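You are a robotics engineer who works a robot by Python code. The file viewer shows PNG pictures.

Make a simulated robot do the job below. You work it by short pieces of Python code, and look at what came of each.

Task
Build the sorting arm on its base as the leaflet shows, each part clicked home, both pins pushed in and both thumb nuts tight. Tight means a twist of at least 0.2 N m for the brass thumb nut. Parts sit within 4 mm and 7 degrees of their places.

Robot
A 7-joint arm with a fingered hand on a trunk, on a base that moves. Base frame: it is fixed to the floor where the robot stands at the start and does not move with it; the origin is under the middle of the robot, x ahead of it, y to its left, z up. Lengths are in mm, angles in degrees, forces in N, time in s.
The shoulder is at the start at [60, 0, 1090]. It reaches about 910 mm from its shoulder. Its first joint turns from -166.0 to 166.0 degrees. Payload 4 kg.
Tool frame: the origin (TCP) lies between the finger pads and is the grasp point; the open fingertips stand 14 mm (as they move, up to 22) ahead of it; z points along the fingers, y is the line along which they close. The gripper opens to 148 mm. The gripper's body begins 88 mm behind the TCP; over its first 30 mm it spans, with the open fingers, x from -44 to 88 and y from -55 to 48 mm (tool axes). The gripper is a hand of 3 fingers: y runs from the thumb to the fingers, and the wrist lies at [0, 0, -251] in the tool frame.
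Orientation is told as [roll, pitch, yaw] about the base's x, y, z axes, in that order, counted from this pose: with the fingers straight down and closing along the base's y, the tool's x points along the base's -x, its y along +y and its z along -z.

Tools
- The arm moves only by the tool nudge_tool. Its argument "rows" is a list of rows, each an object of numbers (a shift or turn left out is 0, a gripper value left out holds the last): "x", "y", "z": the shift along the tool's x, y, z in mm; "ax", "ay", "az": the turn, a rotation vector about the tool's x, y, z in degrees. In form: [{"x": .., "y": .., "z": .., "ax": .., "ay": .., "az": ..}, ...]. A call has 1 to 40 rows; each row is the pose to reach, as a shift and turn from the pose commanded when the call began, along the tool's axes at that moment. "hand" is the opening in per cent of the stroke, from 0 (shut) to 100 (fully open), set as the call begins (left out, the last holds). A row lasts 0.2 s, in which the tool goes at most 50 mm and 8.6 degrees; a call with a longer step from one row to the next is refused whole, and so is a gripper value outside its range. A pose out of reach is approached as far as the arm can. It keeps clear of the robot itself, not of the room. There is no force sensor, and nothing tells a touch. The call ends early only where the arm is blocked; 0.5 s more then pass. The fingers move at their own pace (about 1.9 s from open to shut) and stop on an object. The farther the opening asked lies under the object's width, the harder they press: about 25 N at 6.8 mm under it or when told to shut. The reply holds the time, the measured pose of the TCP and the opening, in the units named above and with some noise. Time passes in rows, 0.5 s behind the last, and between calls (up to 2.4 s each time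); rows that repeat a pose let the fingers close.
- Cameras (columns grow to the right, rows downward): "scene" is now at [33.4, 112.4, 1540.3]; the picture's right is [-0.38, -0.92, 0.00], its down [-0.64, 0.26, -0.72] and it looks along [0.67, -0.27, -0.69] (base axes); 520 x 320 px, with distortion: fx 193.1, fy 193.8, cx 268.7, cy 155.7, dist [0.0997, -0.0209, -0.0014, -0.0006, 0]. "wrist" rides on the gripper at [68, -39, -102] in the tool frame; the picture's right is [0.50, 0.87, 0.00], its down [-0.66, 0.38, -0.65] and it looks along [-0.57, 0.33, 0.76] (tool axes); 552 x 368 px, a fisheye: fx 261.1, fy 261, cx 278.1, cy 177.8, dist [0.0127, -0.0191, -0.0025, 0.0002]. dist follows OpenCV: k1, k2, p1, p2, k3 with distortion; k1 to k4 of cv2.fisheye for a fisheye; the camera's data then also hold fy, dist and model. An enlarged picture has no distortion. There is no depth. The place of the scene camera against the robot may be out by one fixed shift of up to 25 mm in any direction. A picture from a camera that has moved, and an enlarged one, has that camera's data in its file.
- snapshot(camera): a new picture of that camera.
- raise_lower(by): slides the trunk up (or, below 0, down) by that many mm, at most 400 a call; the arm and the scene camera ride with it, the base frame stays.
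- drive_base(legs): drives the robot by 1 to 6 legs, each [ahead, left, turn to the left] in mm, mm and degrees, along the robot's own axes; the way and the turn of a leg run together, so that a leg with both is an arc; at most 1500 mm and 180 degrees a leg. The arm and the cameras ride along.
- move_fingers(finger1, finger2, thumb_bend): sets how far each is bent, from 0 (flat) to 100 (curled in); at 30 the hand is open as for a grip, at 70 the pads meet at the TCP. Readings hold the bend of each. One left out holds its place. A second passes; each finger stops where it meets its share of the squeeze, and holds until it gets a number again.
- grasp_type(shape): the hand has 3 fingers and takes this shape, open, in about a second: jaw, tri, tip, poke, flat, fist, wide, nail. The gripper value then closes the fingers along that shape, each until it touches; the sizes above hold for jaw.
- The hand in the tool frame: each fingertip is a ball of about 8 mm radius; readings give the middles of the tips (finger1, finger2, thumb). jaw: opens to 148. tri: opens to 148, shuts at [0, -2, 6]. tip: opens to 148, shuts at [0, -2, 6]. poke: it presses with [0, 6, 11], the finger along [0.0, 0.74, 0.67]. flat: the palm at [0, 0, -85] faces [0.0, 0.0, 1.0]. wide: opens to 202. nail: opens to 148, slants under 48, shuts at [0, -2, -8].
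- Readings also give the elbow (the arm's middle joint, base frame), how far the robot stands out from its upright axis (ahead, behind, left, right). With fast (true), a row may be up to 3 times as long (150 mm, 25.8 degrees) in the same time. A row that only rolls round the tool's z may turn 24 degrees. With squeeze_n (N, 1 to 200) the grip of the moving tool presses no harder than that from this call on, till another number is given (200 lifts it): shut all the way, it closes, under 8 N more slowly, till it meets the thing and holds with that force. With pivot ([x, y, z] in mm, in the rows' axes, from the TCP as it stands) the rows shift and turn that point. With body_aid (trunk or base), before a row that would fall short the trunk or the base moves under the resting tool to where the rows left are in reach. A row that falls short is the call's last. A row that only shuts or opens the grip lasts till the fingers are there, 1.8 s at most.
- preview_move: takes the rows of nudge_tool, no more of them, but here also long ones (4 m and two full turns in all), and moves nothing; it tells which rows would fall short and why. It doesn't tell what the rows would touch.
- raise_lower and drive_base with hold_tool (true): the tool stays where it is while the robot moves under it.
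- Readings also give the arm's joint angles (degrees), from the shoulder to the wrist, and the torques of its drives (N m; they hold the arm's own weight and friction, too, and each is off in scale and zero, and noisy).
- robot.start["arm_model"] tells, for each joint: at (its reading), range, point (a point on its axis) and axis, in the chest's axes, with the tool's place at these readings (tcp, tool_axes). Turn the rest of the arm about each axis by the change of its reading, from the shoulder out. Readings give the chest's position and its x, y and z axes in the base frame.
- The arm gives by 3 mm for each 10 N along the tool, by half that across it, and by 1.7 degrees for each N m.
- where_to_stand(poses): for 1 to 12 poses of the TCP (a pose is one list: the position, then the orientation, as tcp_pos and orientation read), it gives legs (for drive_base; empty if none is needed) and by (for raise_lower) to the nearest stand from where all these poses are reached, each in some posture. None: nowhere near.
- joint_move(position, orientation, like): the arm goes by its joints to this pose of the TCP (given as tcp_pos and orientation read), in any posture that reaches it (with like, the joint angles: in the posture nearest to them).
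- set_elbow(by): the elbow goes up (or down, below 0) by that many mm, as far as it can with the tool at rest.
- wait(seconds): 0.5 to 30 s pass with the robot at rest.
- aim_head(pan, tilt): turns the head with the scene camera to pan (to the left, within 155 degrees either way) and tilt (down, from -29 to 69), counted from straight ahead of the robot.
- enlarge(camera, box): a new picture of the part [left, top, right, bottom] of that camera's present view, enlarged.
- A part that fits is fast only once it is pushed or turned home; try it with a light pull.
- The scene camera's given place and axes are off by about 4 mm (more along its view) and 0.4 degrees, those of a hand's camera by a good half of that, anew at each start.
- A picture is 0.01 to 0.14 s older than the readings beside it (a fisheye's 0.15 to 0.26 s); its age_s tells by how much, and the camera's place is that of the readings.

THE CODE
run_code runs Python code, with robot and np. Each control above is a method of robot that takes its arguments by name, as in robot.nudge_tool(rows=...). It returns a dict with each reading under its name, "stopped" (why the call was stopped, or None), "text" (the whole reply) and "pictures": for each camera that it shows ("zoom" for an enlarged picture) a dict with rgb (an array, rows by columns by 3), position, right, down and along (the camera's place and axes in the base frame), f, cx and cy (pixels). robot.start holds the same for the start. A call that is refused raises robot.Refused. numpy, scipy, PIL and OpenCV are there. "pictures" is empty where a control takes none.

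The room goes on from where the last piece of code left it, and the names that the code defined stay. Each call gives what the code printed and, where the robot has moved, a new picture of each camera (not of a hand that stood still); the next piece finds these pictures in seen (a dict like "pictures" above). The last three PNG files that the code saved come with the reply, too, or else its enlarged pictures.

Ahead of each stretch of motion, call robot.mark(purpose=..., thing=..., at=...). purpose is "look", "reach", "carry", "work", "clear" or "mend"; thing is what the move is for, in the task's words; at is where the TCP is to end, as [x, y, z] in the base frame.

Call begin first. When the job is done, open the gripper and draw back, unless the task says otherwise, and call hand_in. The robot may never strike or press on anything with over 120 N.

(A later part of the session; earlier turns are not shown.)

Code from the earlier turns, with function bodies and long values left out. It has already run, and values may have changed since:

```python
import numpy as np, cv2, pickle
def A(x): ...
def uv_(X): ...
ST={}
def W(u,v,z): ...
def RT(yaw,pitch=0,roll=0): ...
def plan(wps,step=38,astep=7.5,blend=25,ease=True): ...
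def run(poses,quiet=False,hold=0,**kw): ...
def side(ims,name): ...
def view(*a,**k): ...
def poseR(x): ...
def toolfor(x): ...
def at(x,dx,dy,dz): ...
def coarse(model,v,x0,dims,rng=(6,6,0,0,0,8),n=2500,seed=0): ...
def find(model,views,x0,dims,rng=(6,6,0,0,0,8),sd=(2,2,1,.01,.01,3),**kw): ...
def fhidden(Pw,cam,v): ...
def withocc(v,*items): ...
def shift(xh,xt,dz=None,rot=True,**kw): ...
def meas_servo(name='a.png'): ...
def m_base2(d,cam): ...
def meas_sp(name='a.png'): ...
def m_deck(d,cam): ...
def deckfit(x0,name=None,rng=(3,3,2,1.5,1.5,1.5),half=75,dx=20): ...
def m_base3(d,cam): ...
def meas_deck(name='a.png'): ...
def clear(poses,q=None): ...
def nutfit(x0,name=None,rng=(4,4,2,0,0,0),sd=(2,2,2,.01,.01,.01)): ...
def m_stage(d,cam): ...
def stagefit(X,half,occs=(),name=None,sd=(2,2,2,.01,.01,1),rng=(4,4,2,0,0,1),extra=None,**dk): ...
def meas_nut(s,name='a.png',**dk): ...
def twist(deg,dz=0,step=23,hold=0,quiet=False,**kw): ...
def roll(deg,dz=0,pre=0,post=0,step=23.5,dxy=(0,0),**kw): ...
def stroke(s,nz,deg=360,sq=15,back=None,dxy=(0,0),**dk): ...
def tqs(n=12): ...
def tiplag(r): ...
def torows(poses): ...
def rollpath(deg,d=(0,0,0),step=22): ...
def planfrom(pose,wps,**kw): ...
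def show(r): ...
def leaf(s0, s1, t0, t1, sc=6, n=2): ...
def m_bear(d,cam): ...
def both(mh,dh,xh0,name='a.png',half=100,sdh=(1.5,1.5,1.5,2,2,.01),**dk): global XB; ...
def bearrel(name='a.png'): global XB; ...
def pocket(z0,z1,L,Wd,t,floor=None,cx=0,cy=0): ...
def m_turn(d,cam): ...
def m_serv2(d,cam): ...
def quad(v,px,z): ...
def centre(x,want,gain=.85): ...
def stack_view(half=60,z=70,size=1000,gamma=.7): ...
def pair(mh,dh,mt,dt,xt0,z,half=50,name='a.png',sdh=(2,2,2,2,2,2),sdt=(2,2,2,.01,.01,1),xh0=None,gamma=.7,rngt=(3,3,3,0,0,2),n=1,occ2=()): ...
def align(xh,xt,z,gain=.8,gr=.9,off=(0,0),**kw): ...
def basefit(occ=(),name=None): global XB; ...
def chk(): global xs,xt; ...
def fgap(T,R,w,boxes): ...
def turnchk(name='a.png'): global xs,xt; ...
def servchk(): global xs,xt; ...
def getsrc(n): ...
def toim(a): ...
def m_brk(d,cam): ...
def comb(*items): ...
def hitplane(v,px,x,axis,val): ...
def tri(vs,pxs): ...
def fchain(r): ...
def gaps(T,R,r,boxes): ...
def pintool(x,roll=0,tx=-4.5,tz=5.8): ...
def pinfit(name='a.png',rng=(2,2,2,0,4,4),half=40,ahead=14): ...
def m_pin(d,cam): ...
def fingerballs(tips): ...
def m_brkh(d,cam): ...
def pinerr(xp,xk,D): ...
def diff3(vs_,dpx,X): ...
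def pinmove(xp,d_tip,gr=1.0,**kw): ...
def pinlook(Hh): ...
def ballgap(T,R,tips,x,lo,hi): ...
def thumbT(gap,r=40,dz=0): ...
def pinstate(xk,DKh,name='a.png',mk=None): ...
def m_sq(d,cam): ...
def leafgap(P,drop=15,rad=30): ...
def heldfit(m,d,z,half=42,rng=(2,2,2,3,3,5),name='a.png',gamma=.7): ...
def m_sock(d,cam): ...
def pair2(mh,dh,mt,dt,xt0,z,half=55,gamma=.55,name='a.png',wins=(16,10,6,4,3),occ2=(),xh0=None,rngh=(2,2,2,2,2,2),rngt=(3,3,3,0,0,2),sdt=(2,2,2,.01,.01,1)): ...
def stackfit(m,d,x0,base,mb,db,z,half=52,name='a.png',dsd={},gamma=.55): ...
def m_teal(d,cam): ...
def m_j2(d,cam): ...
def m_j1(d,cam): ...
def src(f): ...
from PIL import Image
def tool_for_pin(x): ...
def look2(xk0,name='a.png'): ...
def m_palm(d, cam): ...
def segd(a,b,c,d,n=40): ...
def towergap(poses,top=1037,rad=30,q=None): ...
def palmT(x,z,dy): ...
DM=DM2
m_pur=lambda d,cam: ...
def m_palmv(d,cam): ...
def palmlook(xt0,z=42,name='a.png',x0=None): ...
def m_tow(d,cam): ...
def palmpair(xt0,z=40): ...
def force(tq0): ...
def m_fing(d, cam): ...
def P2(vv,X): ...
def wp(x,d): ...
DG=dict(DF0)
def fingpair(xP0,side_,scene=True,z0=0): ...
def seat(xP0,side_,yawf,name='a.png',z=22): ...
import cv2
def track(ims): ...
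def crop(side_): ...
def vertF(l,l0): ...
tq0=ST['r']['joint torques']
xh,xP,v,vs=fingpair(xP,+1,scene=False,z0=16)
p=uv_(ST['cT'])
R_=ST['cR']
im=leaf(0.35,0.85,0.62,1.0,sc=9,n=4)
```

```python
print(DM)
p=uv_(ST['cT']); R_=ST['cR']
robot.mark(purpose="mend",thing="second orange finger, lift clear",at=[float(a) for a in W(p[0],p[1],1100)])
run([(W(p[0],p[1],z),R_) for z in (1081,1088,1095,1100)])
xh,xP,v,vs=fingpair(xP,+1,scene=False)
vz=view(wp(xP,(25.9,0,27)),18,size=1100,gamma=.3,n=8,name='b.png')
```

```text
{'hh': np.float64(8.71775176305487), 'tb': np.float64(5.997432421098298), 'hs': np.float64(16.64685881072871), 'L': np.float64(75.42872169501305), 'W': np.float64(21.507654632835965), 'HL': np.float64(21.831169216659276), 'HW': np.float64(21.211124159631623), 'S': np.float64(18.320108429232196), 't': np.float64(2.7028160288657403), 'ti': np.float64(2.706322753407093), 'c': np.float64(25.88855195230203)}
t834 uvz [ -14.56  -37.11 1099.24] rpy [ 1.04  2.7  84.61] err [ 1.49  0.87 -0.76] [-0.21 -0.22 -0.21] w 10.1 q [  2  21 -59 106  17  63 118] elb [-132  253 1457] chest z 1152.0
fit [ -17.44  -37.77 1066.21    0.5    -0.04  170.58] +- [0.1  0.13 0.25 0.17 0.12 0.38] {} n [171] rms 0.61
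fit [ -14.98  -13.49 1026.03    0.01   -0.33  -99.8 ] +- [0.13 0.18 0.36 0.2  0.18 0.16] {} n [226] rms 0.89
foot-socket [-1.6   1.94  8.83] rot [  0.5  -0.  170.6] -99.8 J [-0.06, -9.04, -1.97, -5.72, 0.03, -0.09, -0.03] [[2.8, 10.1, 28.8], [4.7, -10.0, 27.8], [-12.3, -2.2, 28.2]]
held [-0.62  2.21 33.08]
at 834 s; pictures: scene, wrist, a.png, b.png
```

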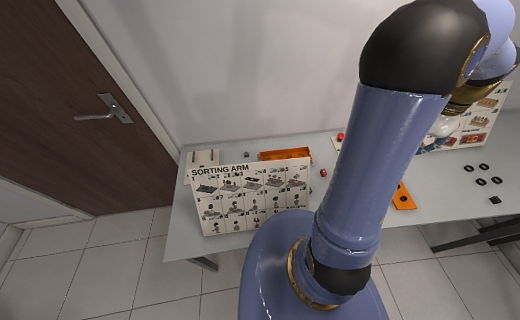

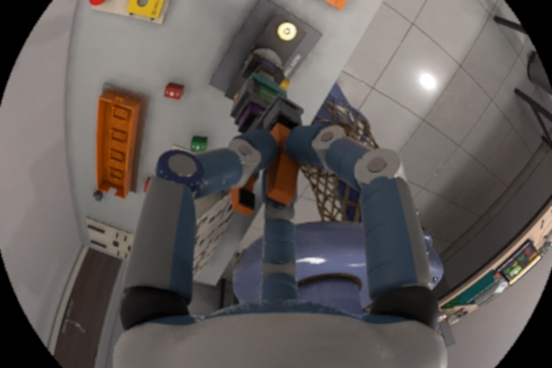

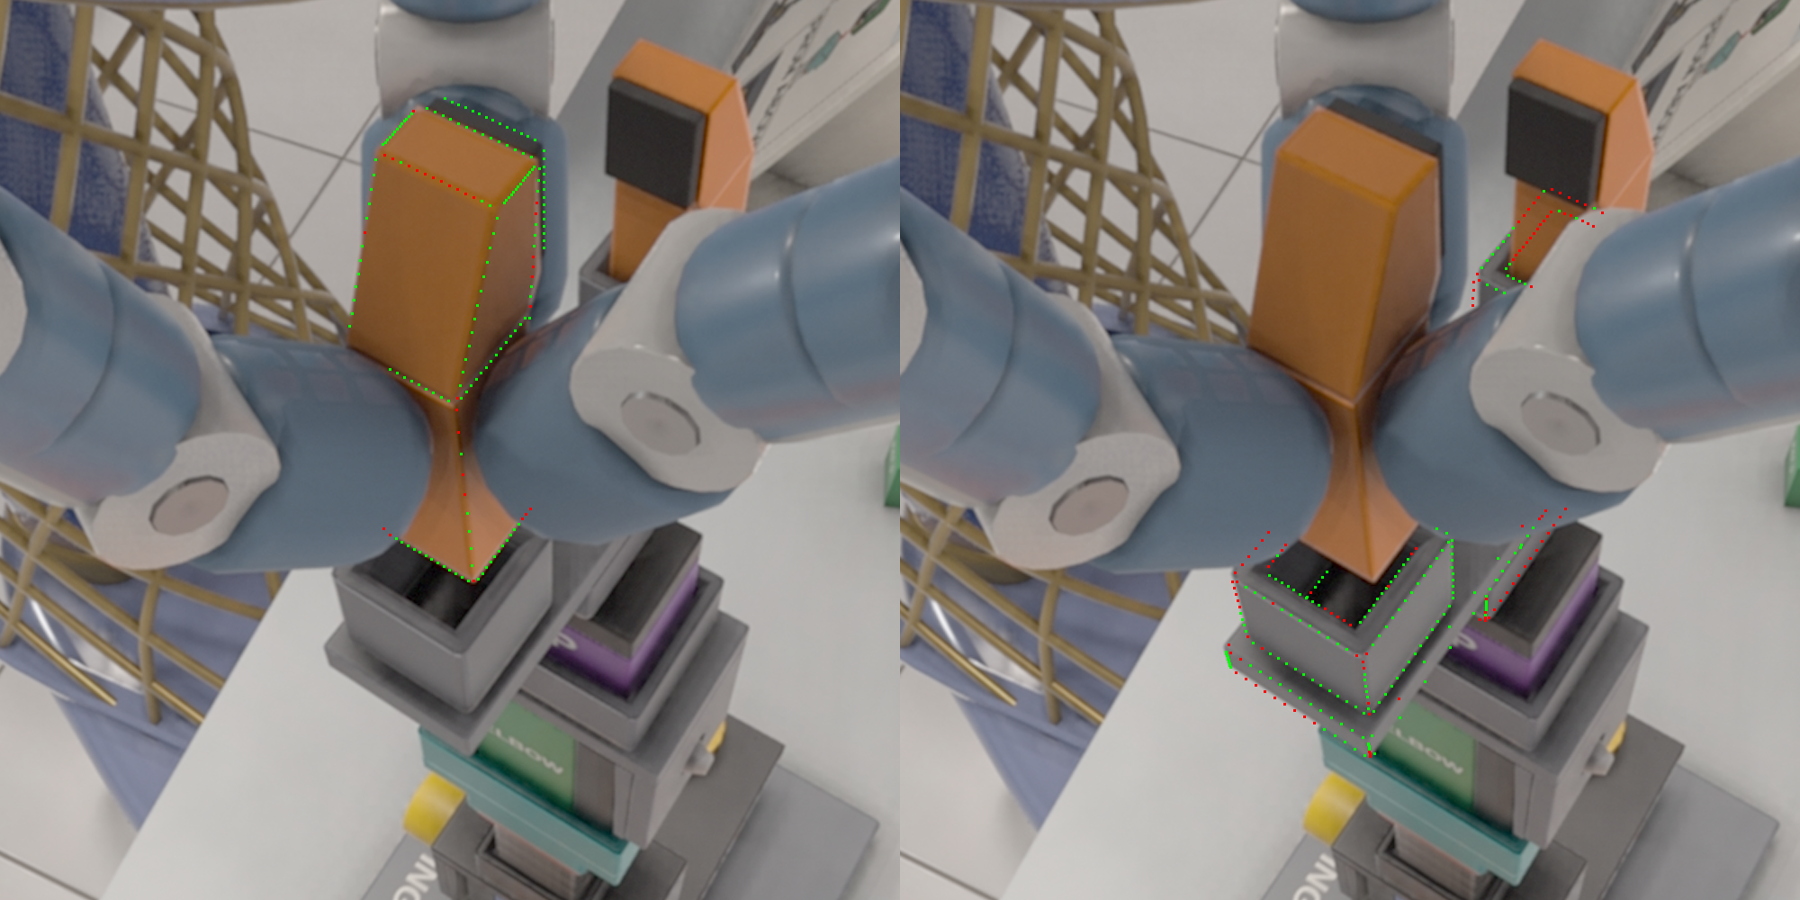

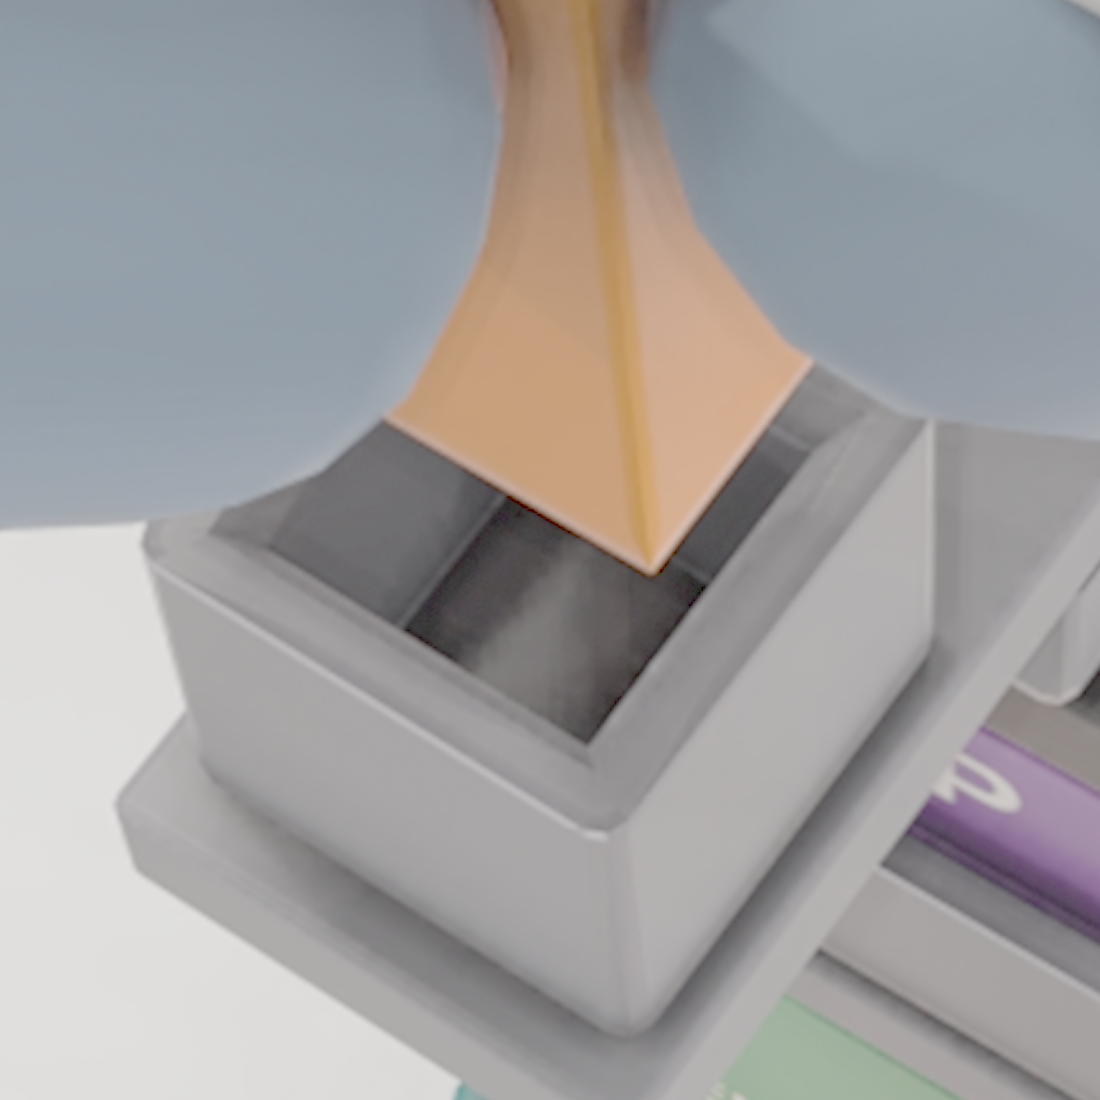

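```python
xt=np.r_[at(xP,25.9,0,31.37+1.5)[:3],xP[3]*0,xP[4]*0,xP[5]+270]
robot.mark(purpose="mend",thing="second orange finger, press home again",at=[float(a) for a in toolfor(np.r_[at(xP,25.9,0,15.5)[:3],0,0,xP[5]+270])[0]])
shift(xh,xt)
xh,xP,v,vs=fingpair(xP,+1,scene=False)
print(uv_(ST['cT']))
```

```text
t835 uvz [ -17.19  -36.89 1091.83] rpy [ 1.05  3.26 84.68] err [ 0.78  2.05 -0.84] [-0.27 -0.2   0.24] w 10.6 q [  2  21 -59 107  18  61 118] elb [-130  251 1459] chest z 1152.0
fit [ -20.15  -37.86 1058.81   -0.08    0.09  170.8 ] +- [0.1  0.12 0.25 0.17 0.12 0.37] {} n [171] rms 0.59
fit [ -15.89  -12.25 1023.79    0.13   -0.39  -99.74] +- [0.12 0.16 0.26 0.17 0.19 0.14] {} n [207] rms 0.85
foot-socket [-0.05  0.36  3.74] rot [ -0.1   0.1 170.8] -99.7 J [-0.6, -9.88, -2.2, -5.69, -0.12, -0.04, 0.06] [[2.8, 10.2, 28.8], [4.7, -10.0, 27.8], [-12.3, -2.2, 28.2]]
held [-0.64  2.25 33.08]
[ -17.97  -38.94 1092.68]
at 835 s; pictures: scene, wrist, a.png
```

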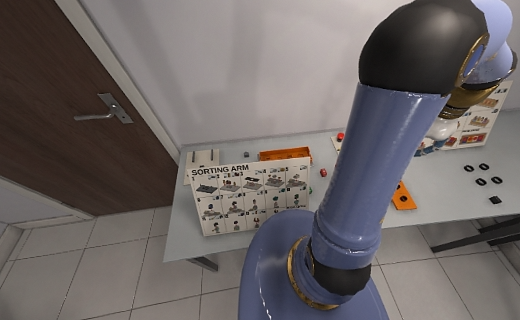

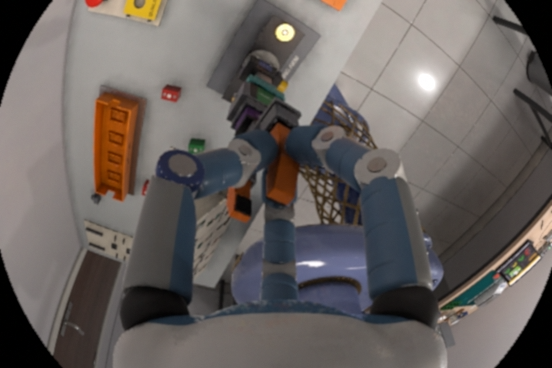

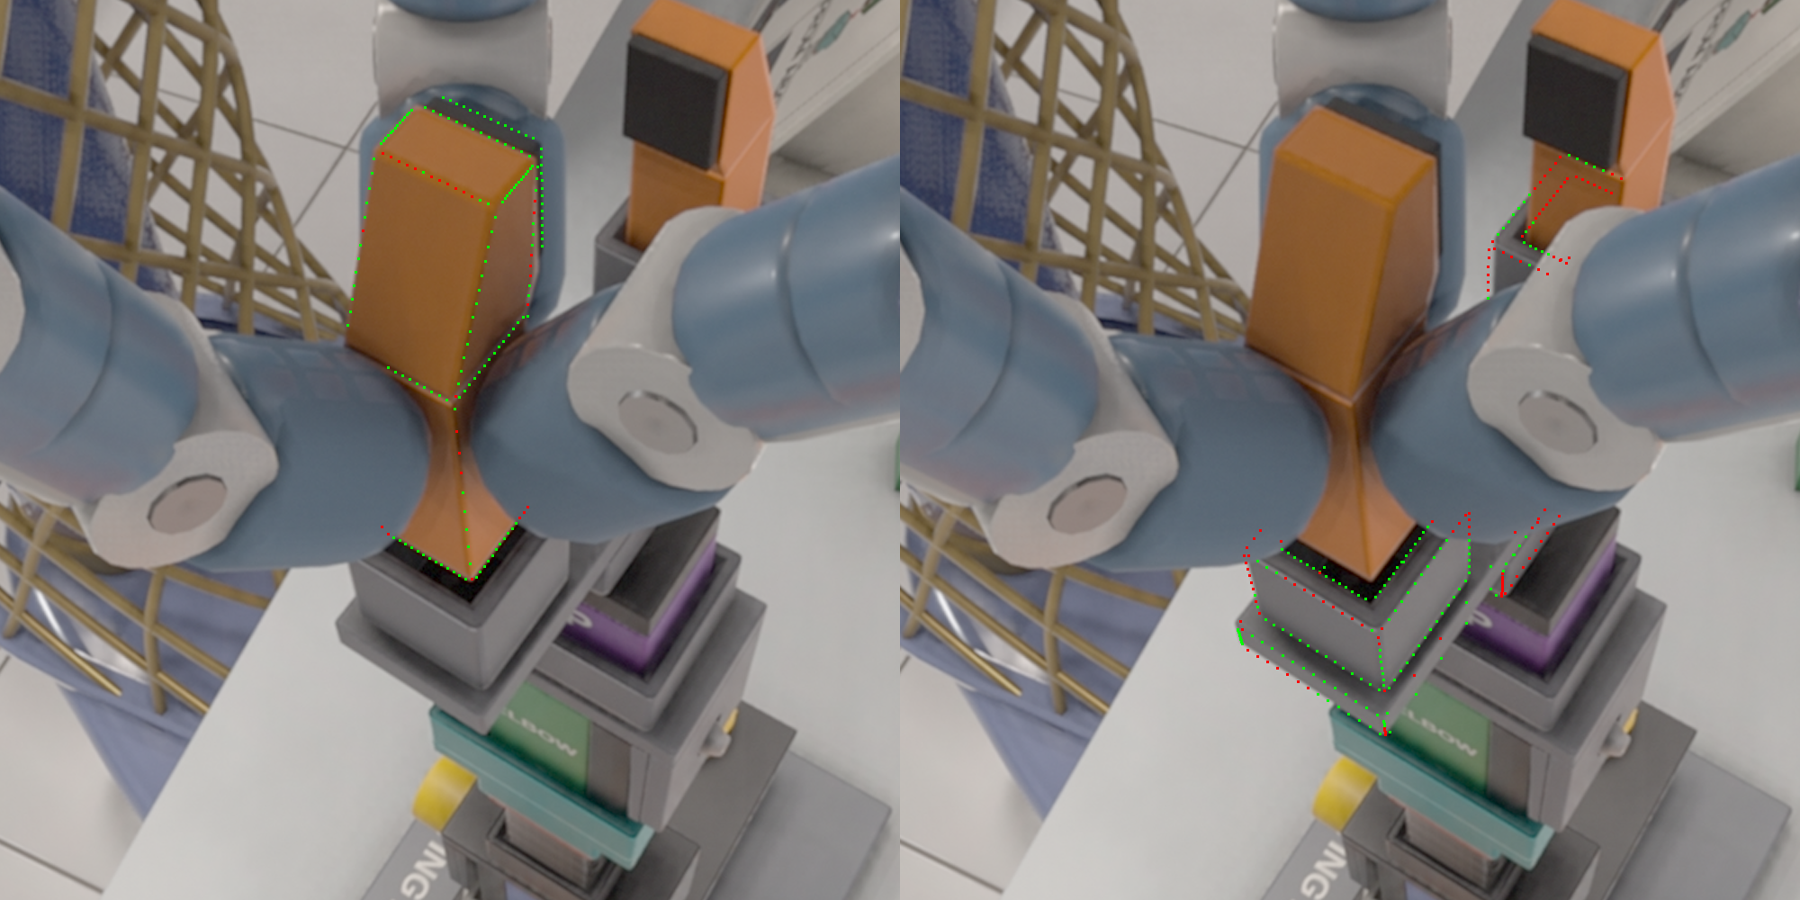

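```python
tq0=ST['r']['joint torques']
p=uv_(ST['cT']); R_=ST['cR']
run([(W(p[0],p[1],z),R_) for z in (1090,1086,1082,1078.5,1076.5)])
force(tq0)
xh,xP,v,vs=fingpair(xP,+1,scene=False,z0=14)
```

```text
t836 uvz [ -17.25  -38.97 1076.52] rpy [ 1.05  3.19 84.67] err [ 0.72 -0.02  0.02] [-0.19 -0.2   0.23] w 10.0 q [  3  22 -58 108  19  59 116] elb [-124  252 1457] chest z 1152.0
force by hand (u,v,z) [-0.3  0.2  0.6]
fit [ -19.95  -40.05 1043.45   -0.38   -0.07  170.68] +- [0.2  0.34 0.27 0.54 0.28 0.46] {} n [145] rms 0.61
fit [ -15.18  -14.33 1025.31   -0.02   -0.51  -99.72] +- [0.14 0.18 0.23 0.2  0.24 0.14] {} n [140] rms 0.8
foot-socket [  0.24  -0.2  -13.19] rot [ -0.4  -0.1 170.7] -99.7 J [-0.63, -10.23, -2.46, -5.48, -0.13, 0.0, 0.05] [[2.9, 10.2, 28.8], [5.7, -11.2, 27.5], [-12.1, -2.1, 28.3]]
held [-0.51  1.98 33.13]
at 836 s; pictures: scene, wrist, a.png
```

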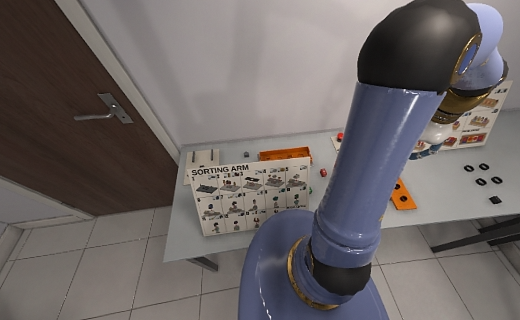

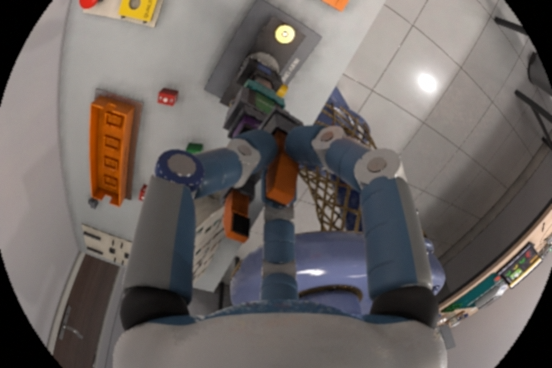

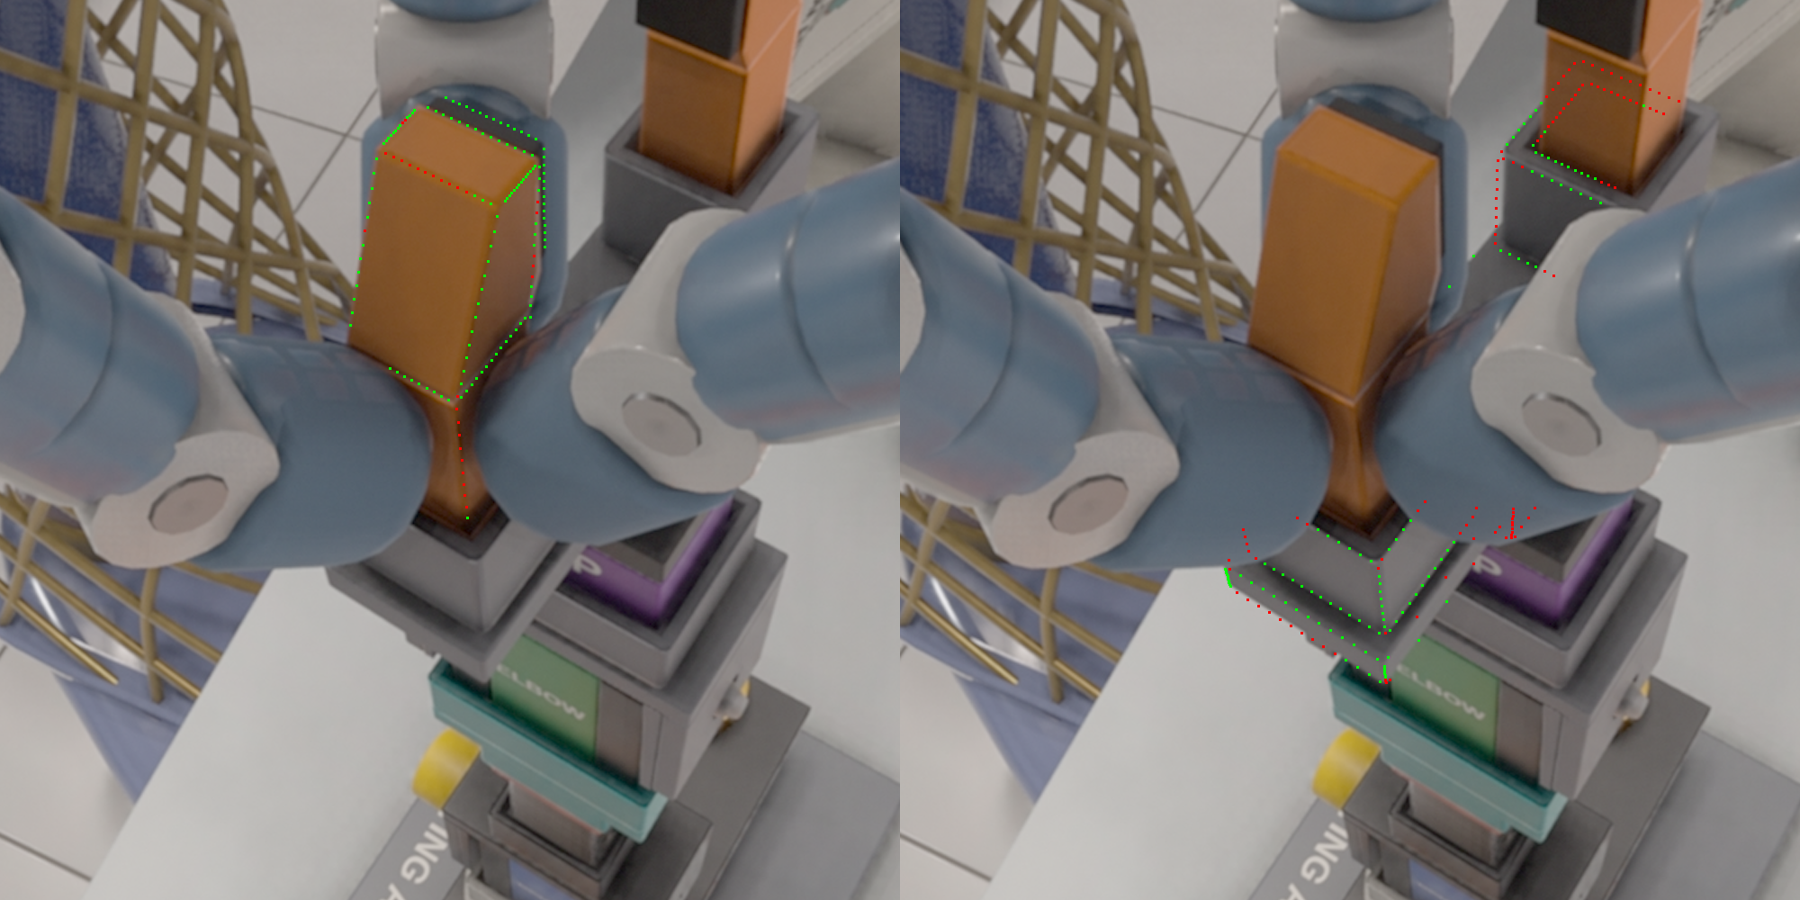

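```python
robot.mark(purpose="work",thing="second orange finger, press home",at=[float(a) for a in W(p[0],p[1],1070)])
tq0=ST['r']['joint torques']
run([(W(p[0],p[1],z),R_) for z in (1074.5,1072.5,1070.8,1069.4)],hold=1)
force(tq0)
xh,xP,v,vs=fingpair(xP,+1,scene=False,z0=16)
im=Image.fromarray(robot.snapshot(camera='wrist')['pictures']['wrist']['rgb']); im.resize((1656,1104),Image.BICUBIC).save('b.png')
```

```text
t838 uvz [ -17.66  -38.67 1073.52] rpy [ 1.2   3.28 84.58] err [0.31 0.27 4.12] [-0.27 -0.05  0.13] w 10.8 q [  4  23 -58 109  19  58 116] elb [-123  251 1453] chest z 1152.0
force by hand (u,v,z) [  0.7   0.6 -11.3]
fit [ -20.75  -39.81 1041.3    -0.17    0.43  170.66] +- [0.2  0.33 0.28 0.53 0.29 0.46] {} n [150] rms 0.64
fit [ -15.37  -14.17 1026.25   -0.03   -0.55 -100.67] +- [0.13 0.19 0.22 0.21 0.24 0.13] {} n [128] rms 0.69
foot-socket [  0.27  -0.4  -16.28] rot [ -0.2   0.4 170.7] -100.7 J [-0.62, -7.38, -0.58, -2.17, 0.22, 0.2, 0.03] [[2.9, 10.1, 28.0], [4.7, -10.7, 27.7], [-12.2, -2.3, 27.5]]
held [-0.43  2.29 32.31]
at 838 s; pictures: scene, wrist, a.png, b.png
```

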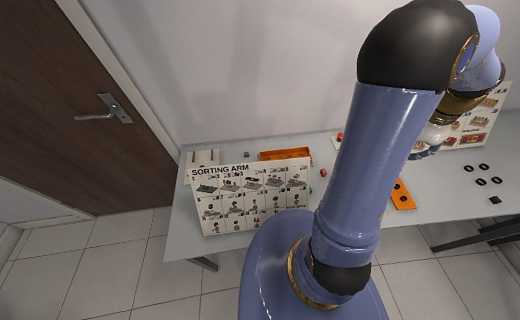

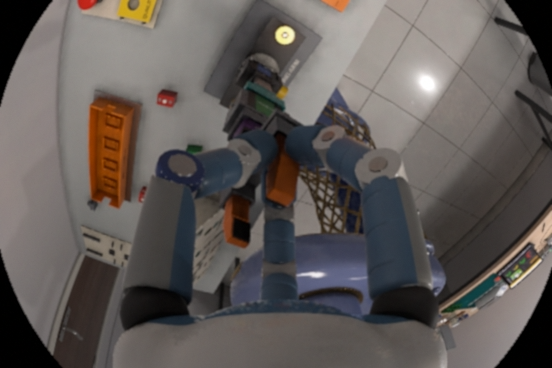

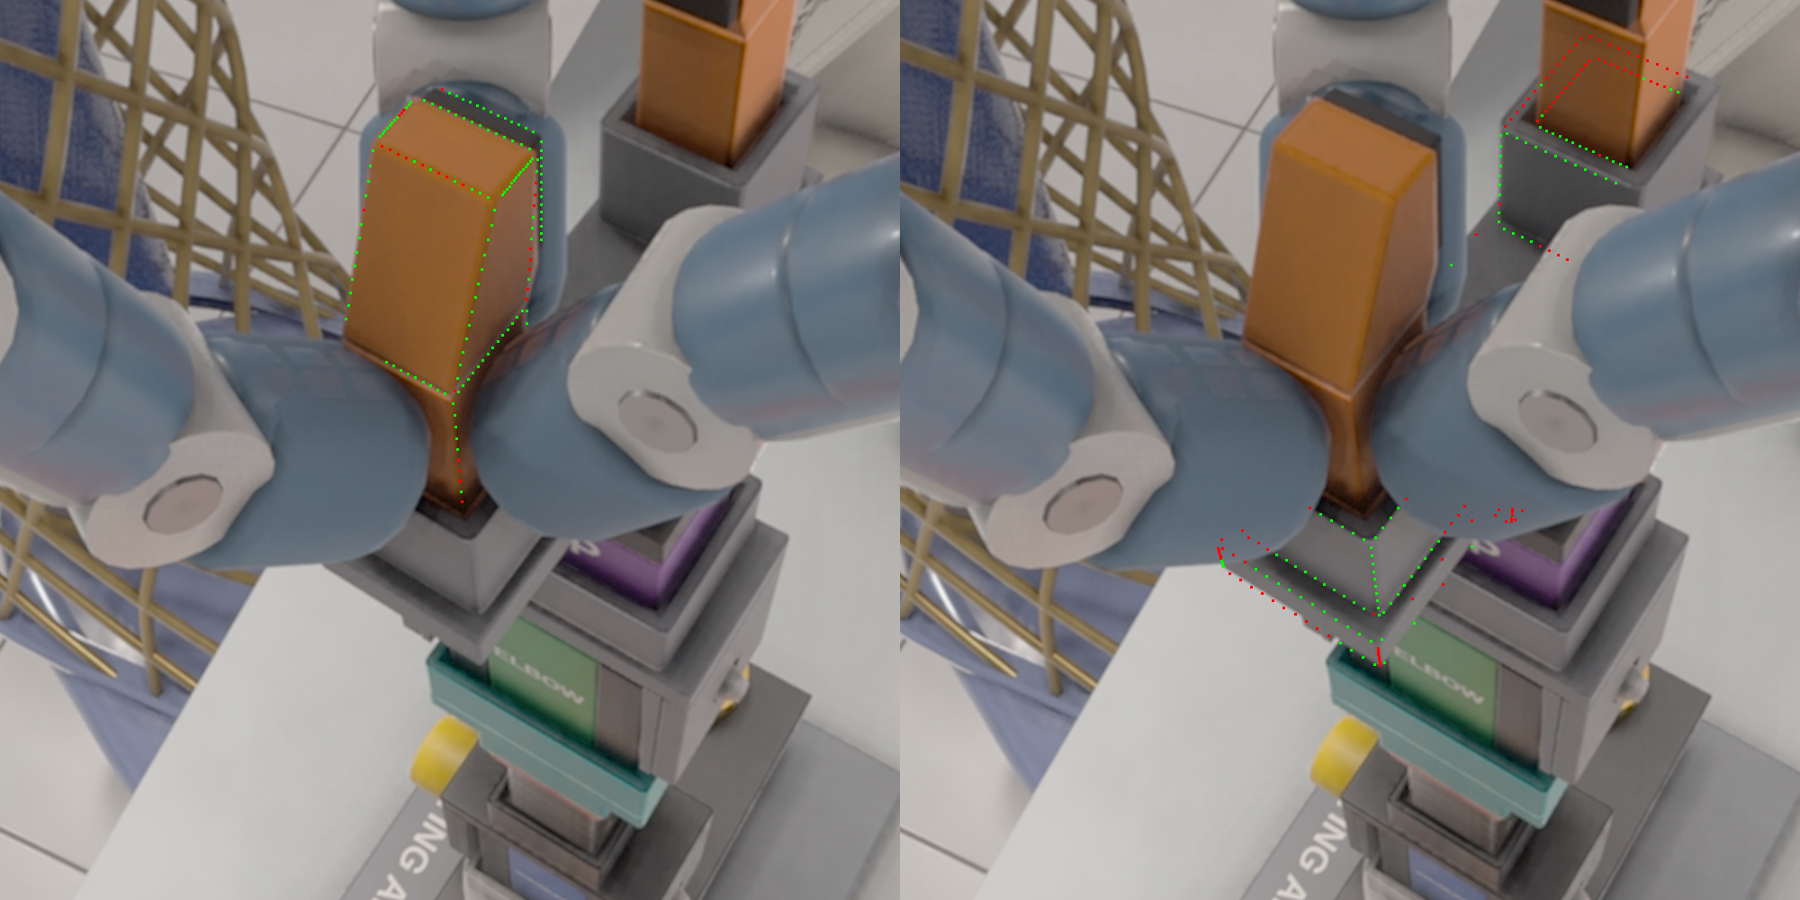

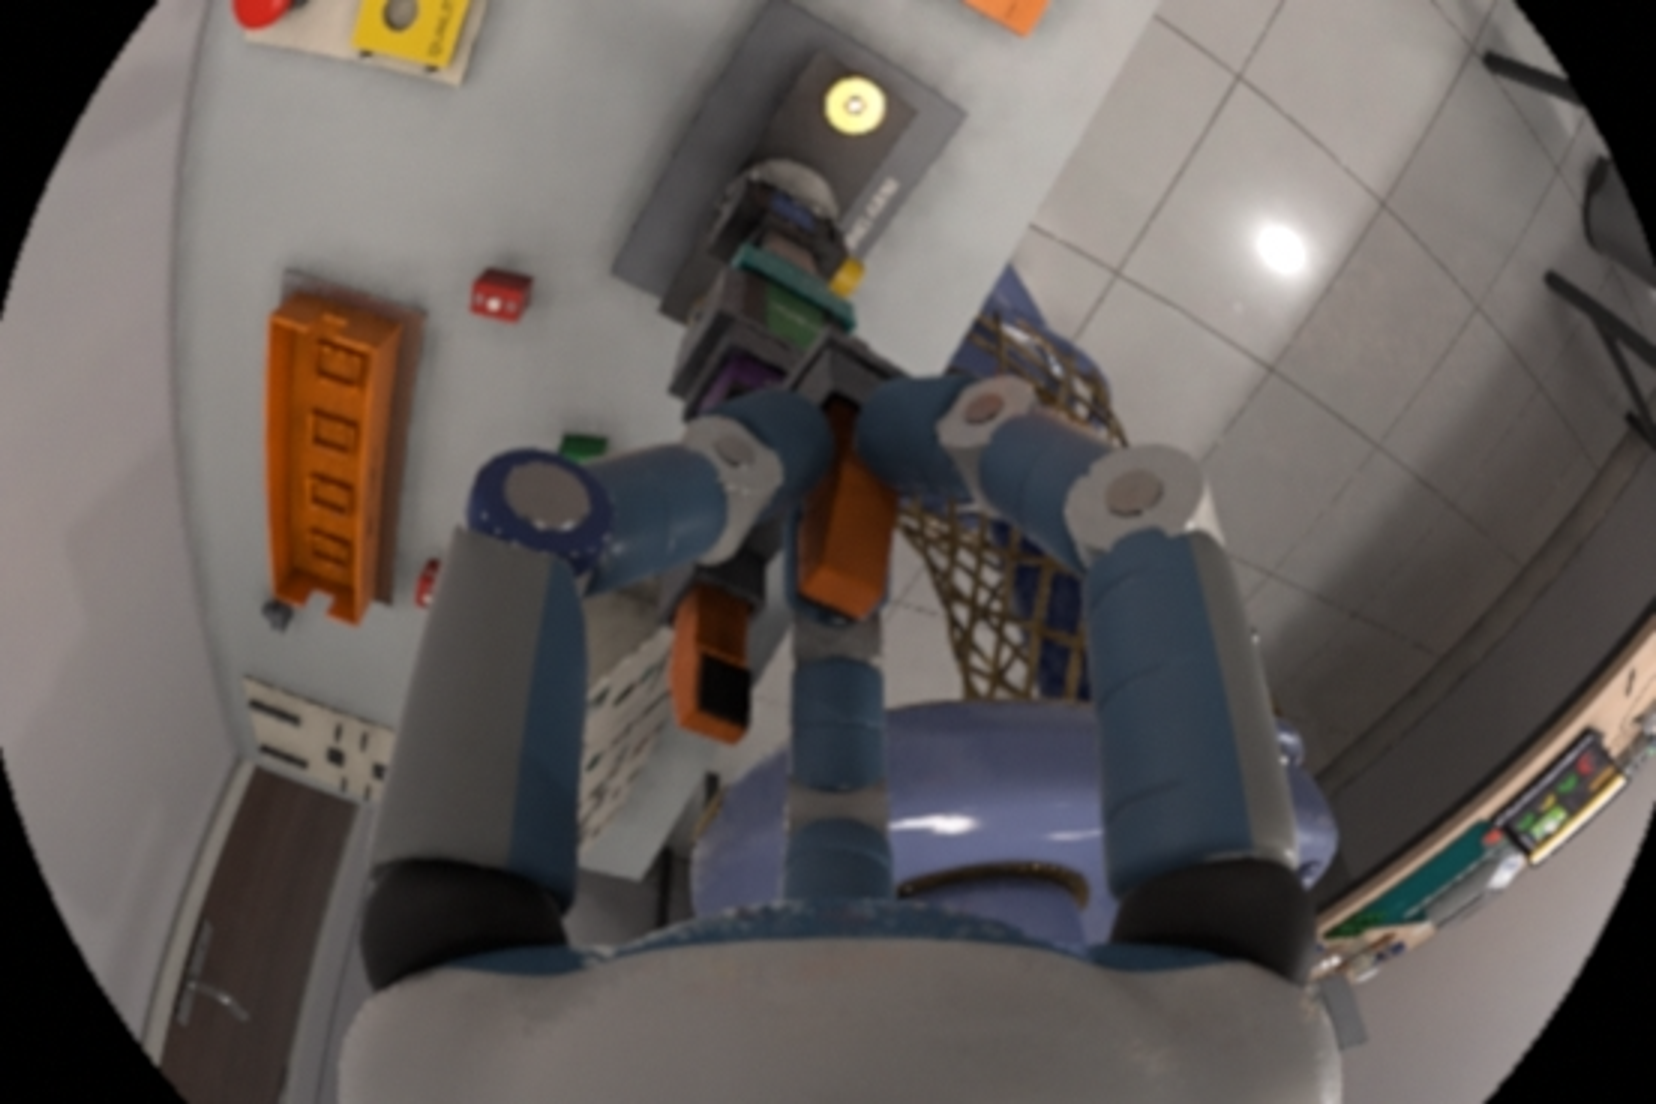

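```python
def zc(box=(215,105,315,255),n=3):
    a=[robot.enlarge(camera='wrist',box=list(box))['pictures']['zoom']['rgb'].astype(np.float32) for _ in range(n)]
    return np.mean(a,0)
z0_=zc(); print(z0_.shape)
Image.fromarray((255*(z0_/255)**.55).astype(np.uint8)).save('a.png')
```

```text
(552, 552, 3)
at 838 s; pictures: a.png
```

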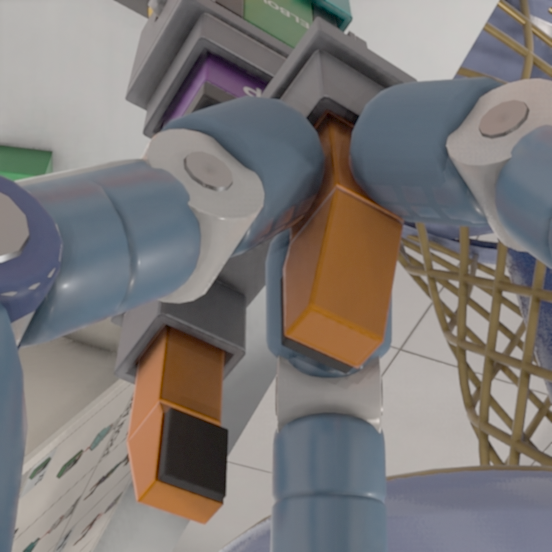

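```python
def trk(a,b,boxes):
    g0=cv2.cvtColor(a.astype(np.float32),cv2.COLOR_RGB2GRAY); g=cv2.cvtColor(b.astype(np.float32),cv2.COLOR_RGB2GRAY); o=[]
    for (x0,y0,x1,y1) in boxes:
        t=g0[y0:y1,x0:x1]; r=cv2.matchTemplate(g,t,cv2.TM_CCOEFF_NORMED)
        m=np.full(r.shape,-1.); m[max(1,y0-25):y0+26,max(1,x0-25):x0+26]=r[max(1,y0-25):y0+26,max(1,x0-25):x0+26]; m[-1]=-1; m[:,-1]=-1
        y,x=np.unravel_index(m.argmax(),r.shape)
        dy=0.5*(r[y-1,x]-r[y+1,x])/(r[y-1,x]-2*r[y,x]+r[y+1,x]); dx=0.5*(r[y,x-1]-r[y,x+1])/(r[y,x-1]-2*r[y,x]+r[y,x+1])
        o.append([round(float(x+dx-x0),1),round(float(y+dy-y0),1)])
    return o
BX=[(292,40,352,98),(312,182,385,245),(150,395,232,505),(295,300,378,358)]
robot.mark(purpose="work",thing="second orange finger, light pull",at=[float(a) for a in W(p[0],p[1],1076.5)])
zs=[]
for z in (1073.2,1074.4,1075.4,1076.4):
    run([(W(p[0],p[1],z),R_)],quiet=True); force(tq0)
    zs.append(zc()); print(z,'socket,knee,leftpad,top',trk(z0_,zs[-1],BX))
side([Image.fromarray((255*(a/255)**.55).astype(np.uint8)) for a in (z0_,zs[1],zs[3])],'a.png')
```

```text
force by hand (u,v,z) [ 0.6 -0.2 -3.1]
1073.2 socket,knee,leftpad,top [[-0.5, -3.0], [-1.6, -1.1], [-0.3, -4.6], [-1.6, -1.2]]
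force by hand (u,v,z) [ 0.3 -0.3 -1.9]
1074.4 socket,knee,leftpad,top [[0.1, -4.3], [-1.9, -1.2], [0.4, -6.7], [-3.4, -1.8]]
force by hand (u,v,z) [ 0.5 -0.6 -1.7]
1075.4 socket,knee,leftpad,top [[-1.5, -6.7], [-1.4, -0.0], [-2.0, -11.0], [-0.7, -0.2]]
force by hand (u,v,z) [ 0.4 -0.6 -1.6]
1076.4 socket,knee,leftpad,top [[-1.2, -9.1], [-1.1, 0.1], [-1.2, -14.8], [-0.9, -0.1]]
at 840 s; pictures: scene, wrist, a.png
```

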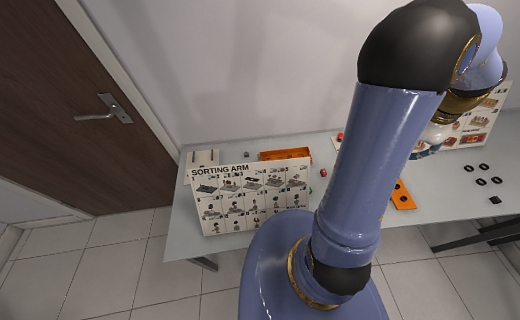

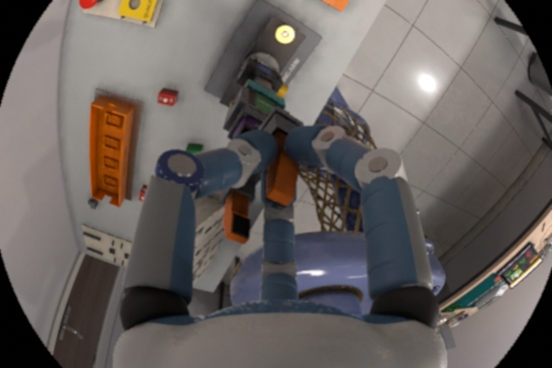

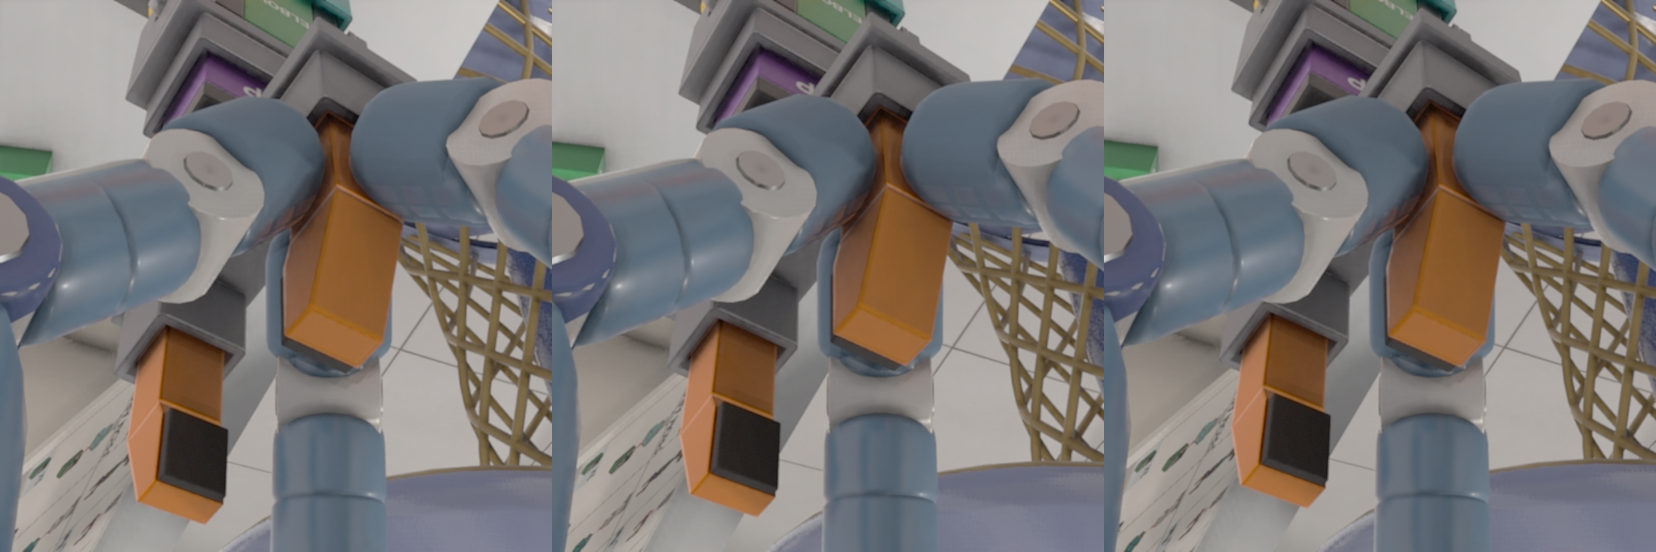

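```python
p=uv_(ST['cT']); R_=ST['cR']
xPm=A([-15.0,-13.6,1025.8,0,0,-100.1])
ctr=at(xPm,0,0,0)[:3]
tx=A([ctr[0]-5*np.cos(np.radians(-10)),ctr[1]-5*np.sin(np.radians(-10))])
robot.mark(purpose="work",thing="second orange finger, set on the socket floor",at=[float(a) for a in W(p[0],p[1],1073)])
run([(W(p[0],p[1],1073.0),R_)],quiet=True)
robot.mark(purpose="reach",thing="both orange fingers, press with the palm",at=[float(a) for a in W(tx[0],tx[1],1020)])
run([(W(p[0],p[1],1073.0),R_)]*3,hand=75,squeeze_n=30)
print(ST['r']['fingertips'])
xs,xP,v=seat(xP,+1,170)
```

```text
t844 uvz [ -17.06  -37.54 1072.96] rpy [ 1.2   3.34 84.64] err [ 0.91  1.41 -0.04] [-0.33 -0.04  0.19] w 110.1 q [  4  23 -58 109  19  58 116] elb [-125  248 1456] chest z 1151.7
[[55.4, 32.4, 6.7], [-54.7, 31.0, 5.9], [-0.4, -62.6, 5.6]]
fit [ -14.7   -12.97 1025.66   -0.3    -0.3  -100.21] +- [0.07 0.17 0.21 0.17 0.14 0.09] {} n [337] rms 0.83
fit [ -19.13  -38.7  1040.93    0.11   -0.07  170.24] +- [0.12 0.16 0.26 0.32 0.18 0.33] {} n [182] rms 0.62
foot-rim [  0.28   0.29 -16.21] tips [[26.3, 56.4, 29.4], [33.3, -53.3, 23.5], [-64.2, -6.3, 25.0]]
at 844 s; pictures: scene, wrist, a.png
```

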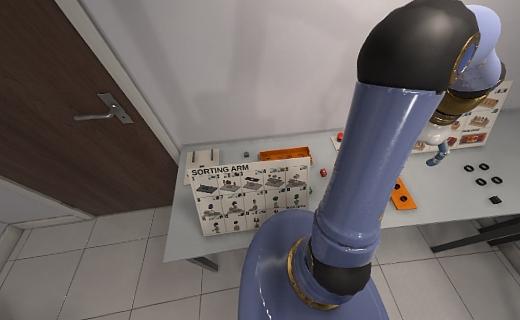

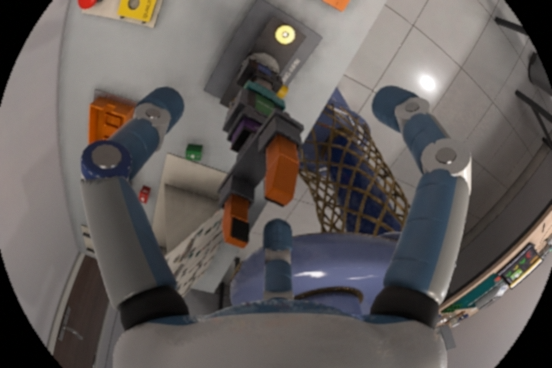

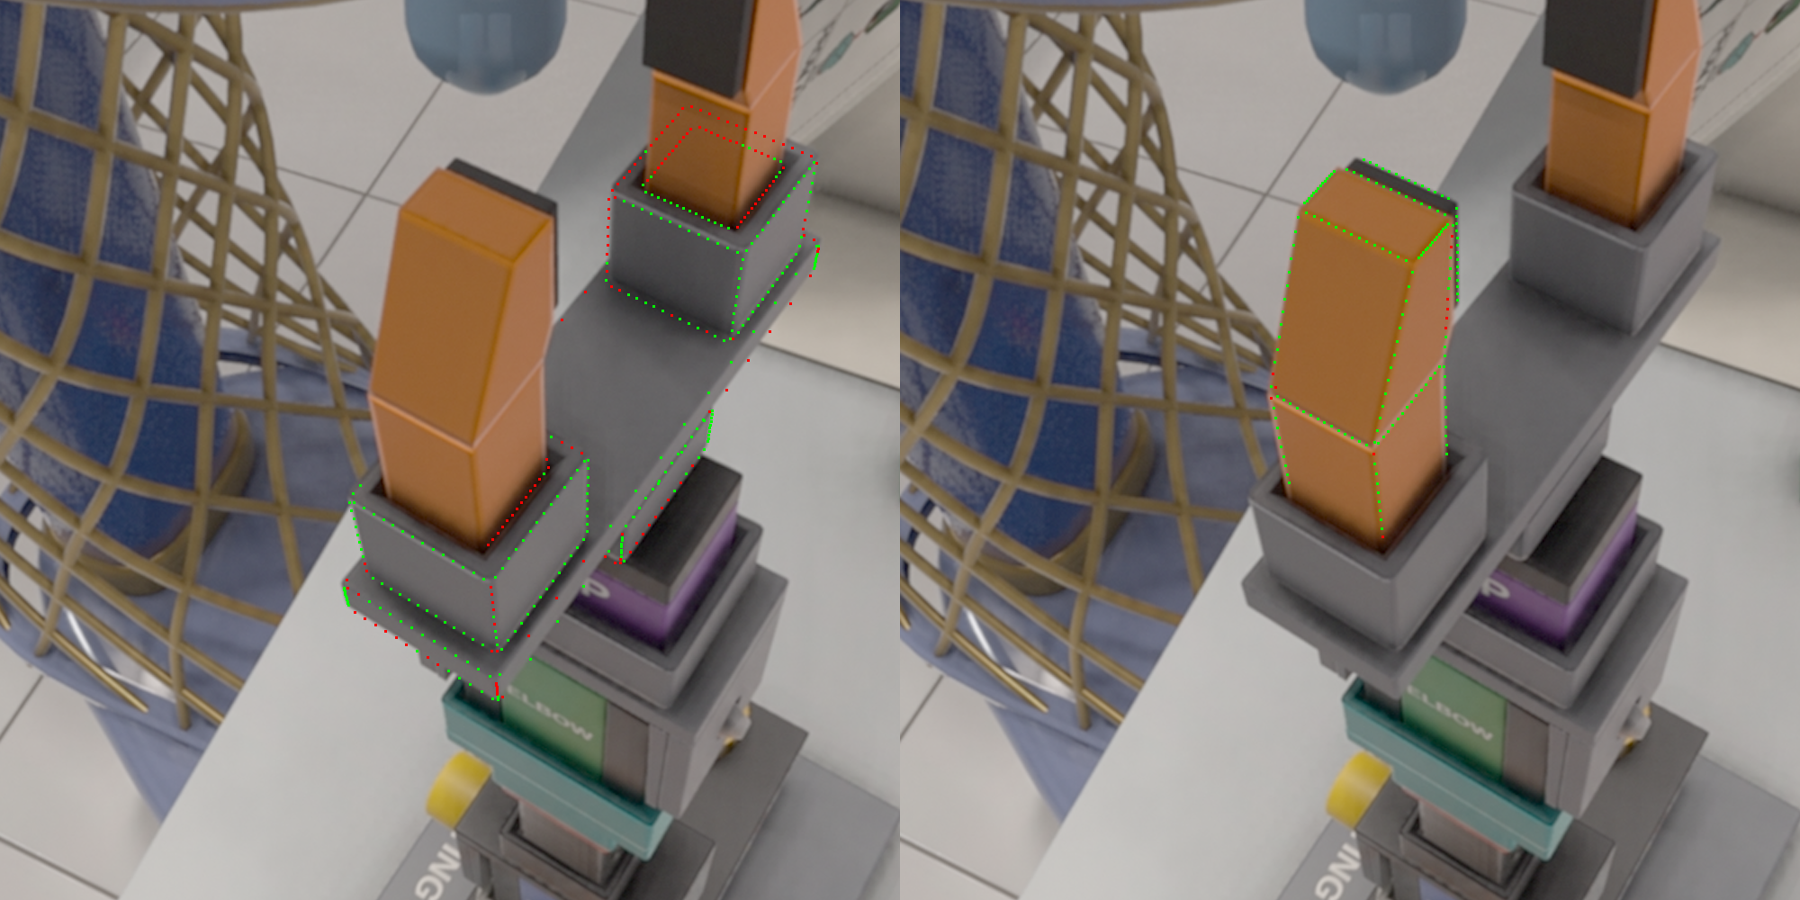

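```python
wps=[(W(tx[0],tx[1],1062),RT(80)),(W(tx[0],tx[1],1018),RT(80))]
P=plan(wps,step=16,blend=8)
clear(P)
print([uv_(T_).round(0).tolist() for T_,_ in P])
run(P,hold=1)
v=view(wp(xP,(0,0,30)),55,size=1100,gamma=.55,n=2)
xP3,_=find(m_palm,[withocc(v,(xs,m_fing,DG))],xP,DM,rng=(3,3,3,0,0,1),sd=(2,2,2,1,1,1),name='a.png')
print(poseR(xP3).T@(ST['T']-W(*xP3[:3])))
```

```text
gaps {'fore': 312, 'upper': 296, 'hand': 224, 'fing': 195, 'cam': 333} q end [  5.  25. -54. 117.  27.  51. 116.]
[[-18.0, -34.0, 1071.0], [-19.0, -24.0, 1067.0], [-20.0, -14.0, 1060.0], [-20.0, -13.0, 1048.0], [-20.0, -13.0, 1034.0], [-20.0, -13.0, 1023.0], [-20.0, -13.0, 1018.0]]
t845 uvz [ -19.39  -11.8  1018.24] rpy [-0.13 -0.03 79.93] err [0.53 0.93 0.24] [ 0.   -0.14 -0.07] w 110.4 q [  6  26 -54 116  27  51 116] elb [-106  245 1448] chest z 1151.7
fit [ -15.07  -13.31 1025.09   -0.09   -0.03 -100.16] +- [0.07 0.16 0.14 0.14 0.15 0.09] {} n [307] rms 0.74
[-0.74 -4.53 -6.84]
at 845 s; pictures: scene, wrist, a.png
```

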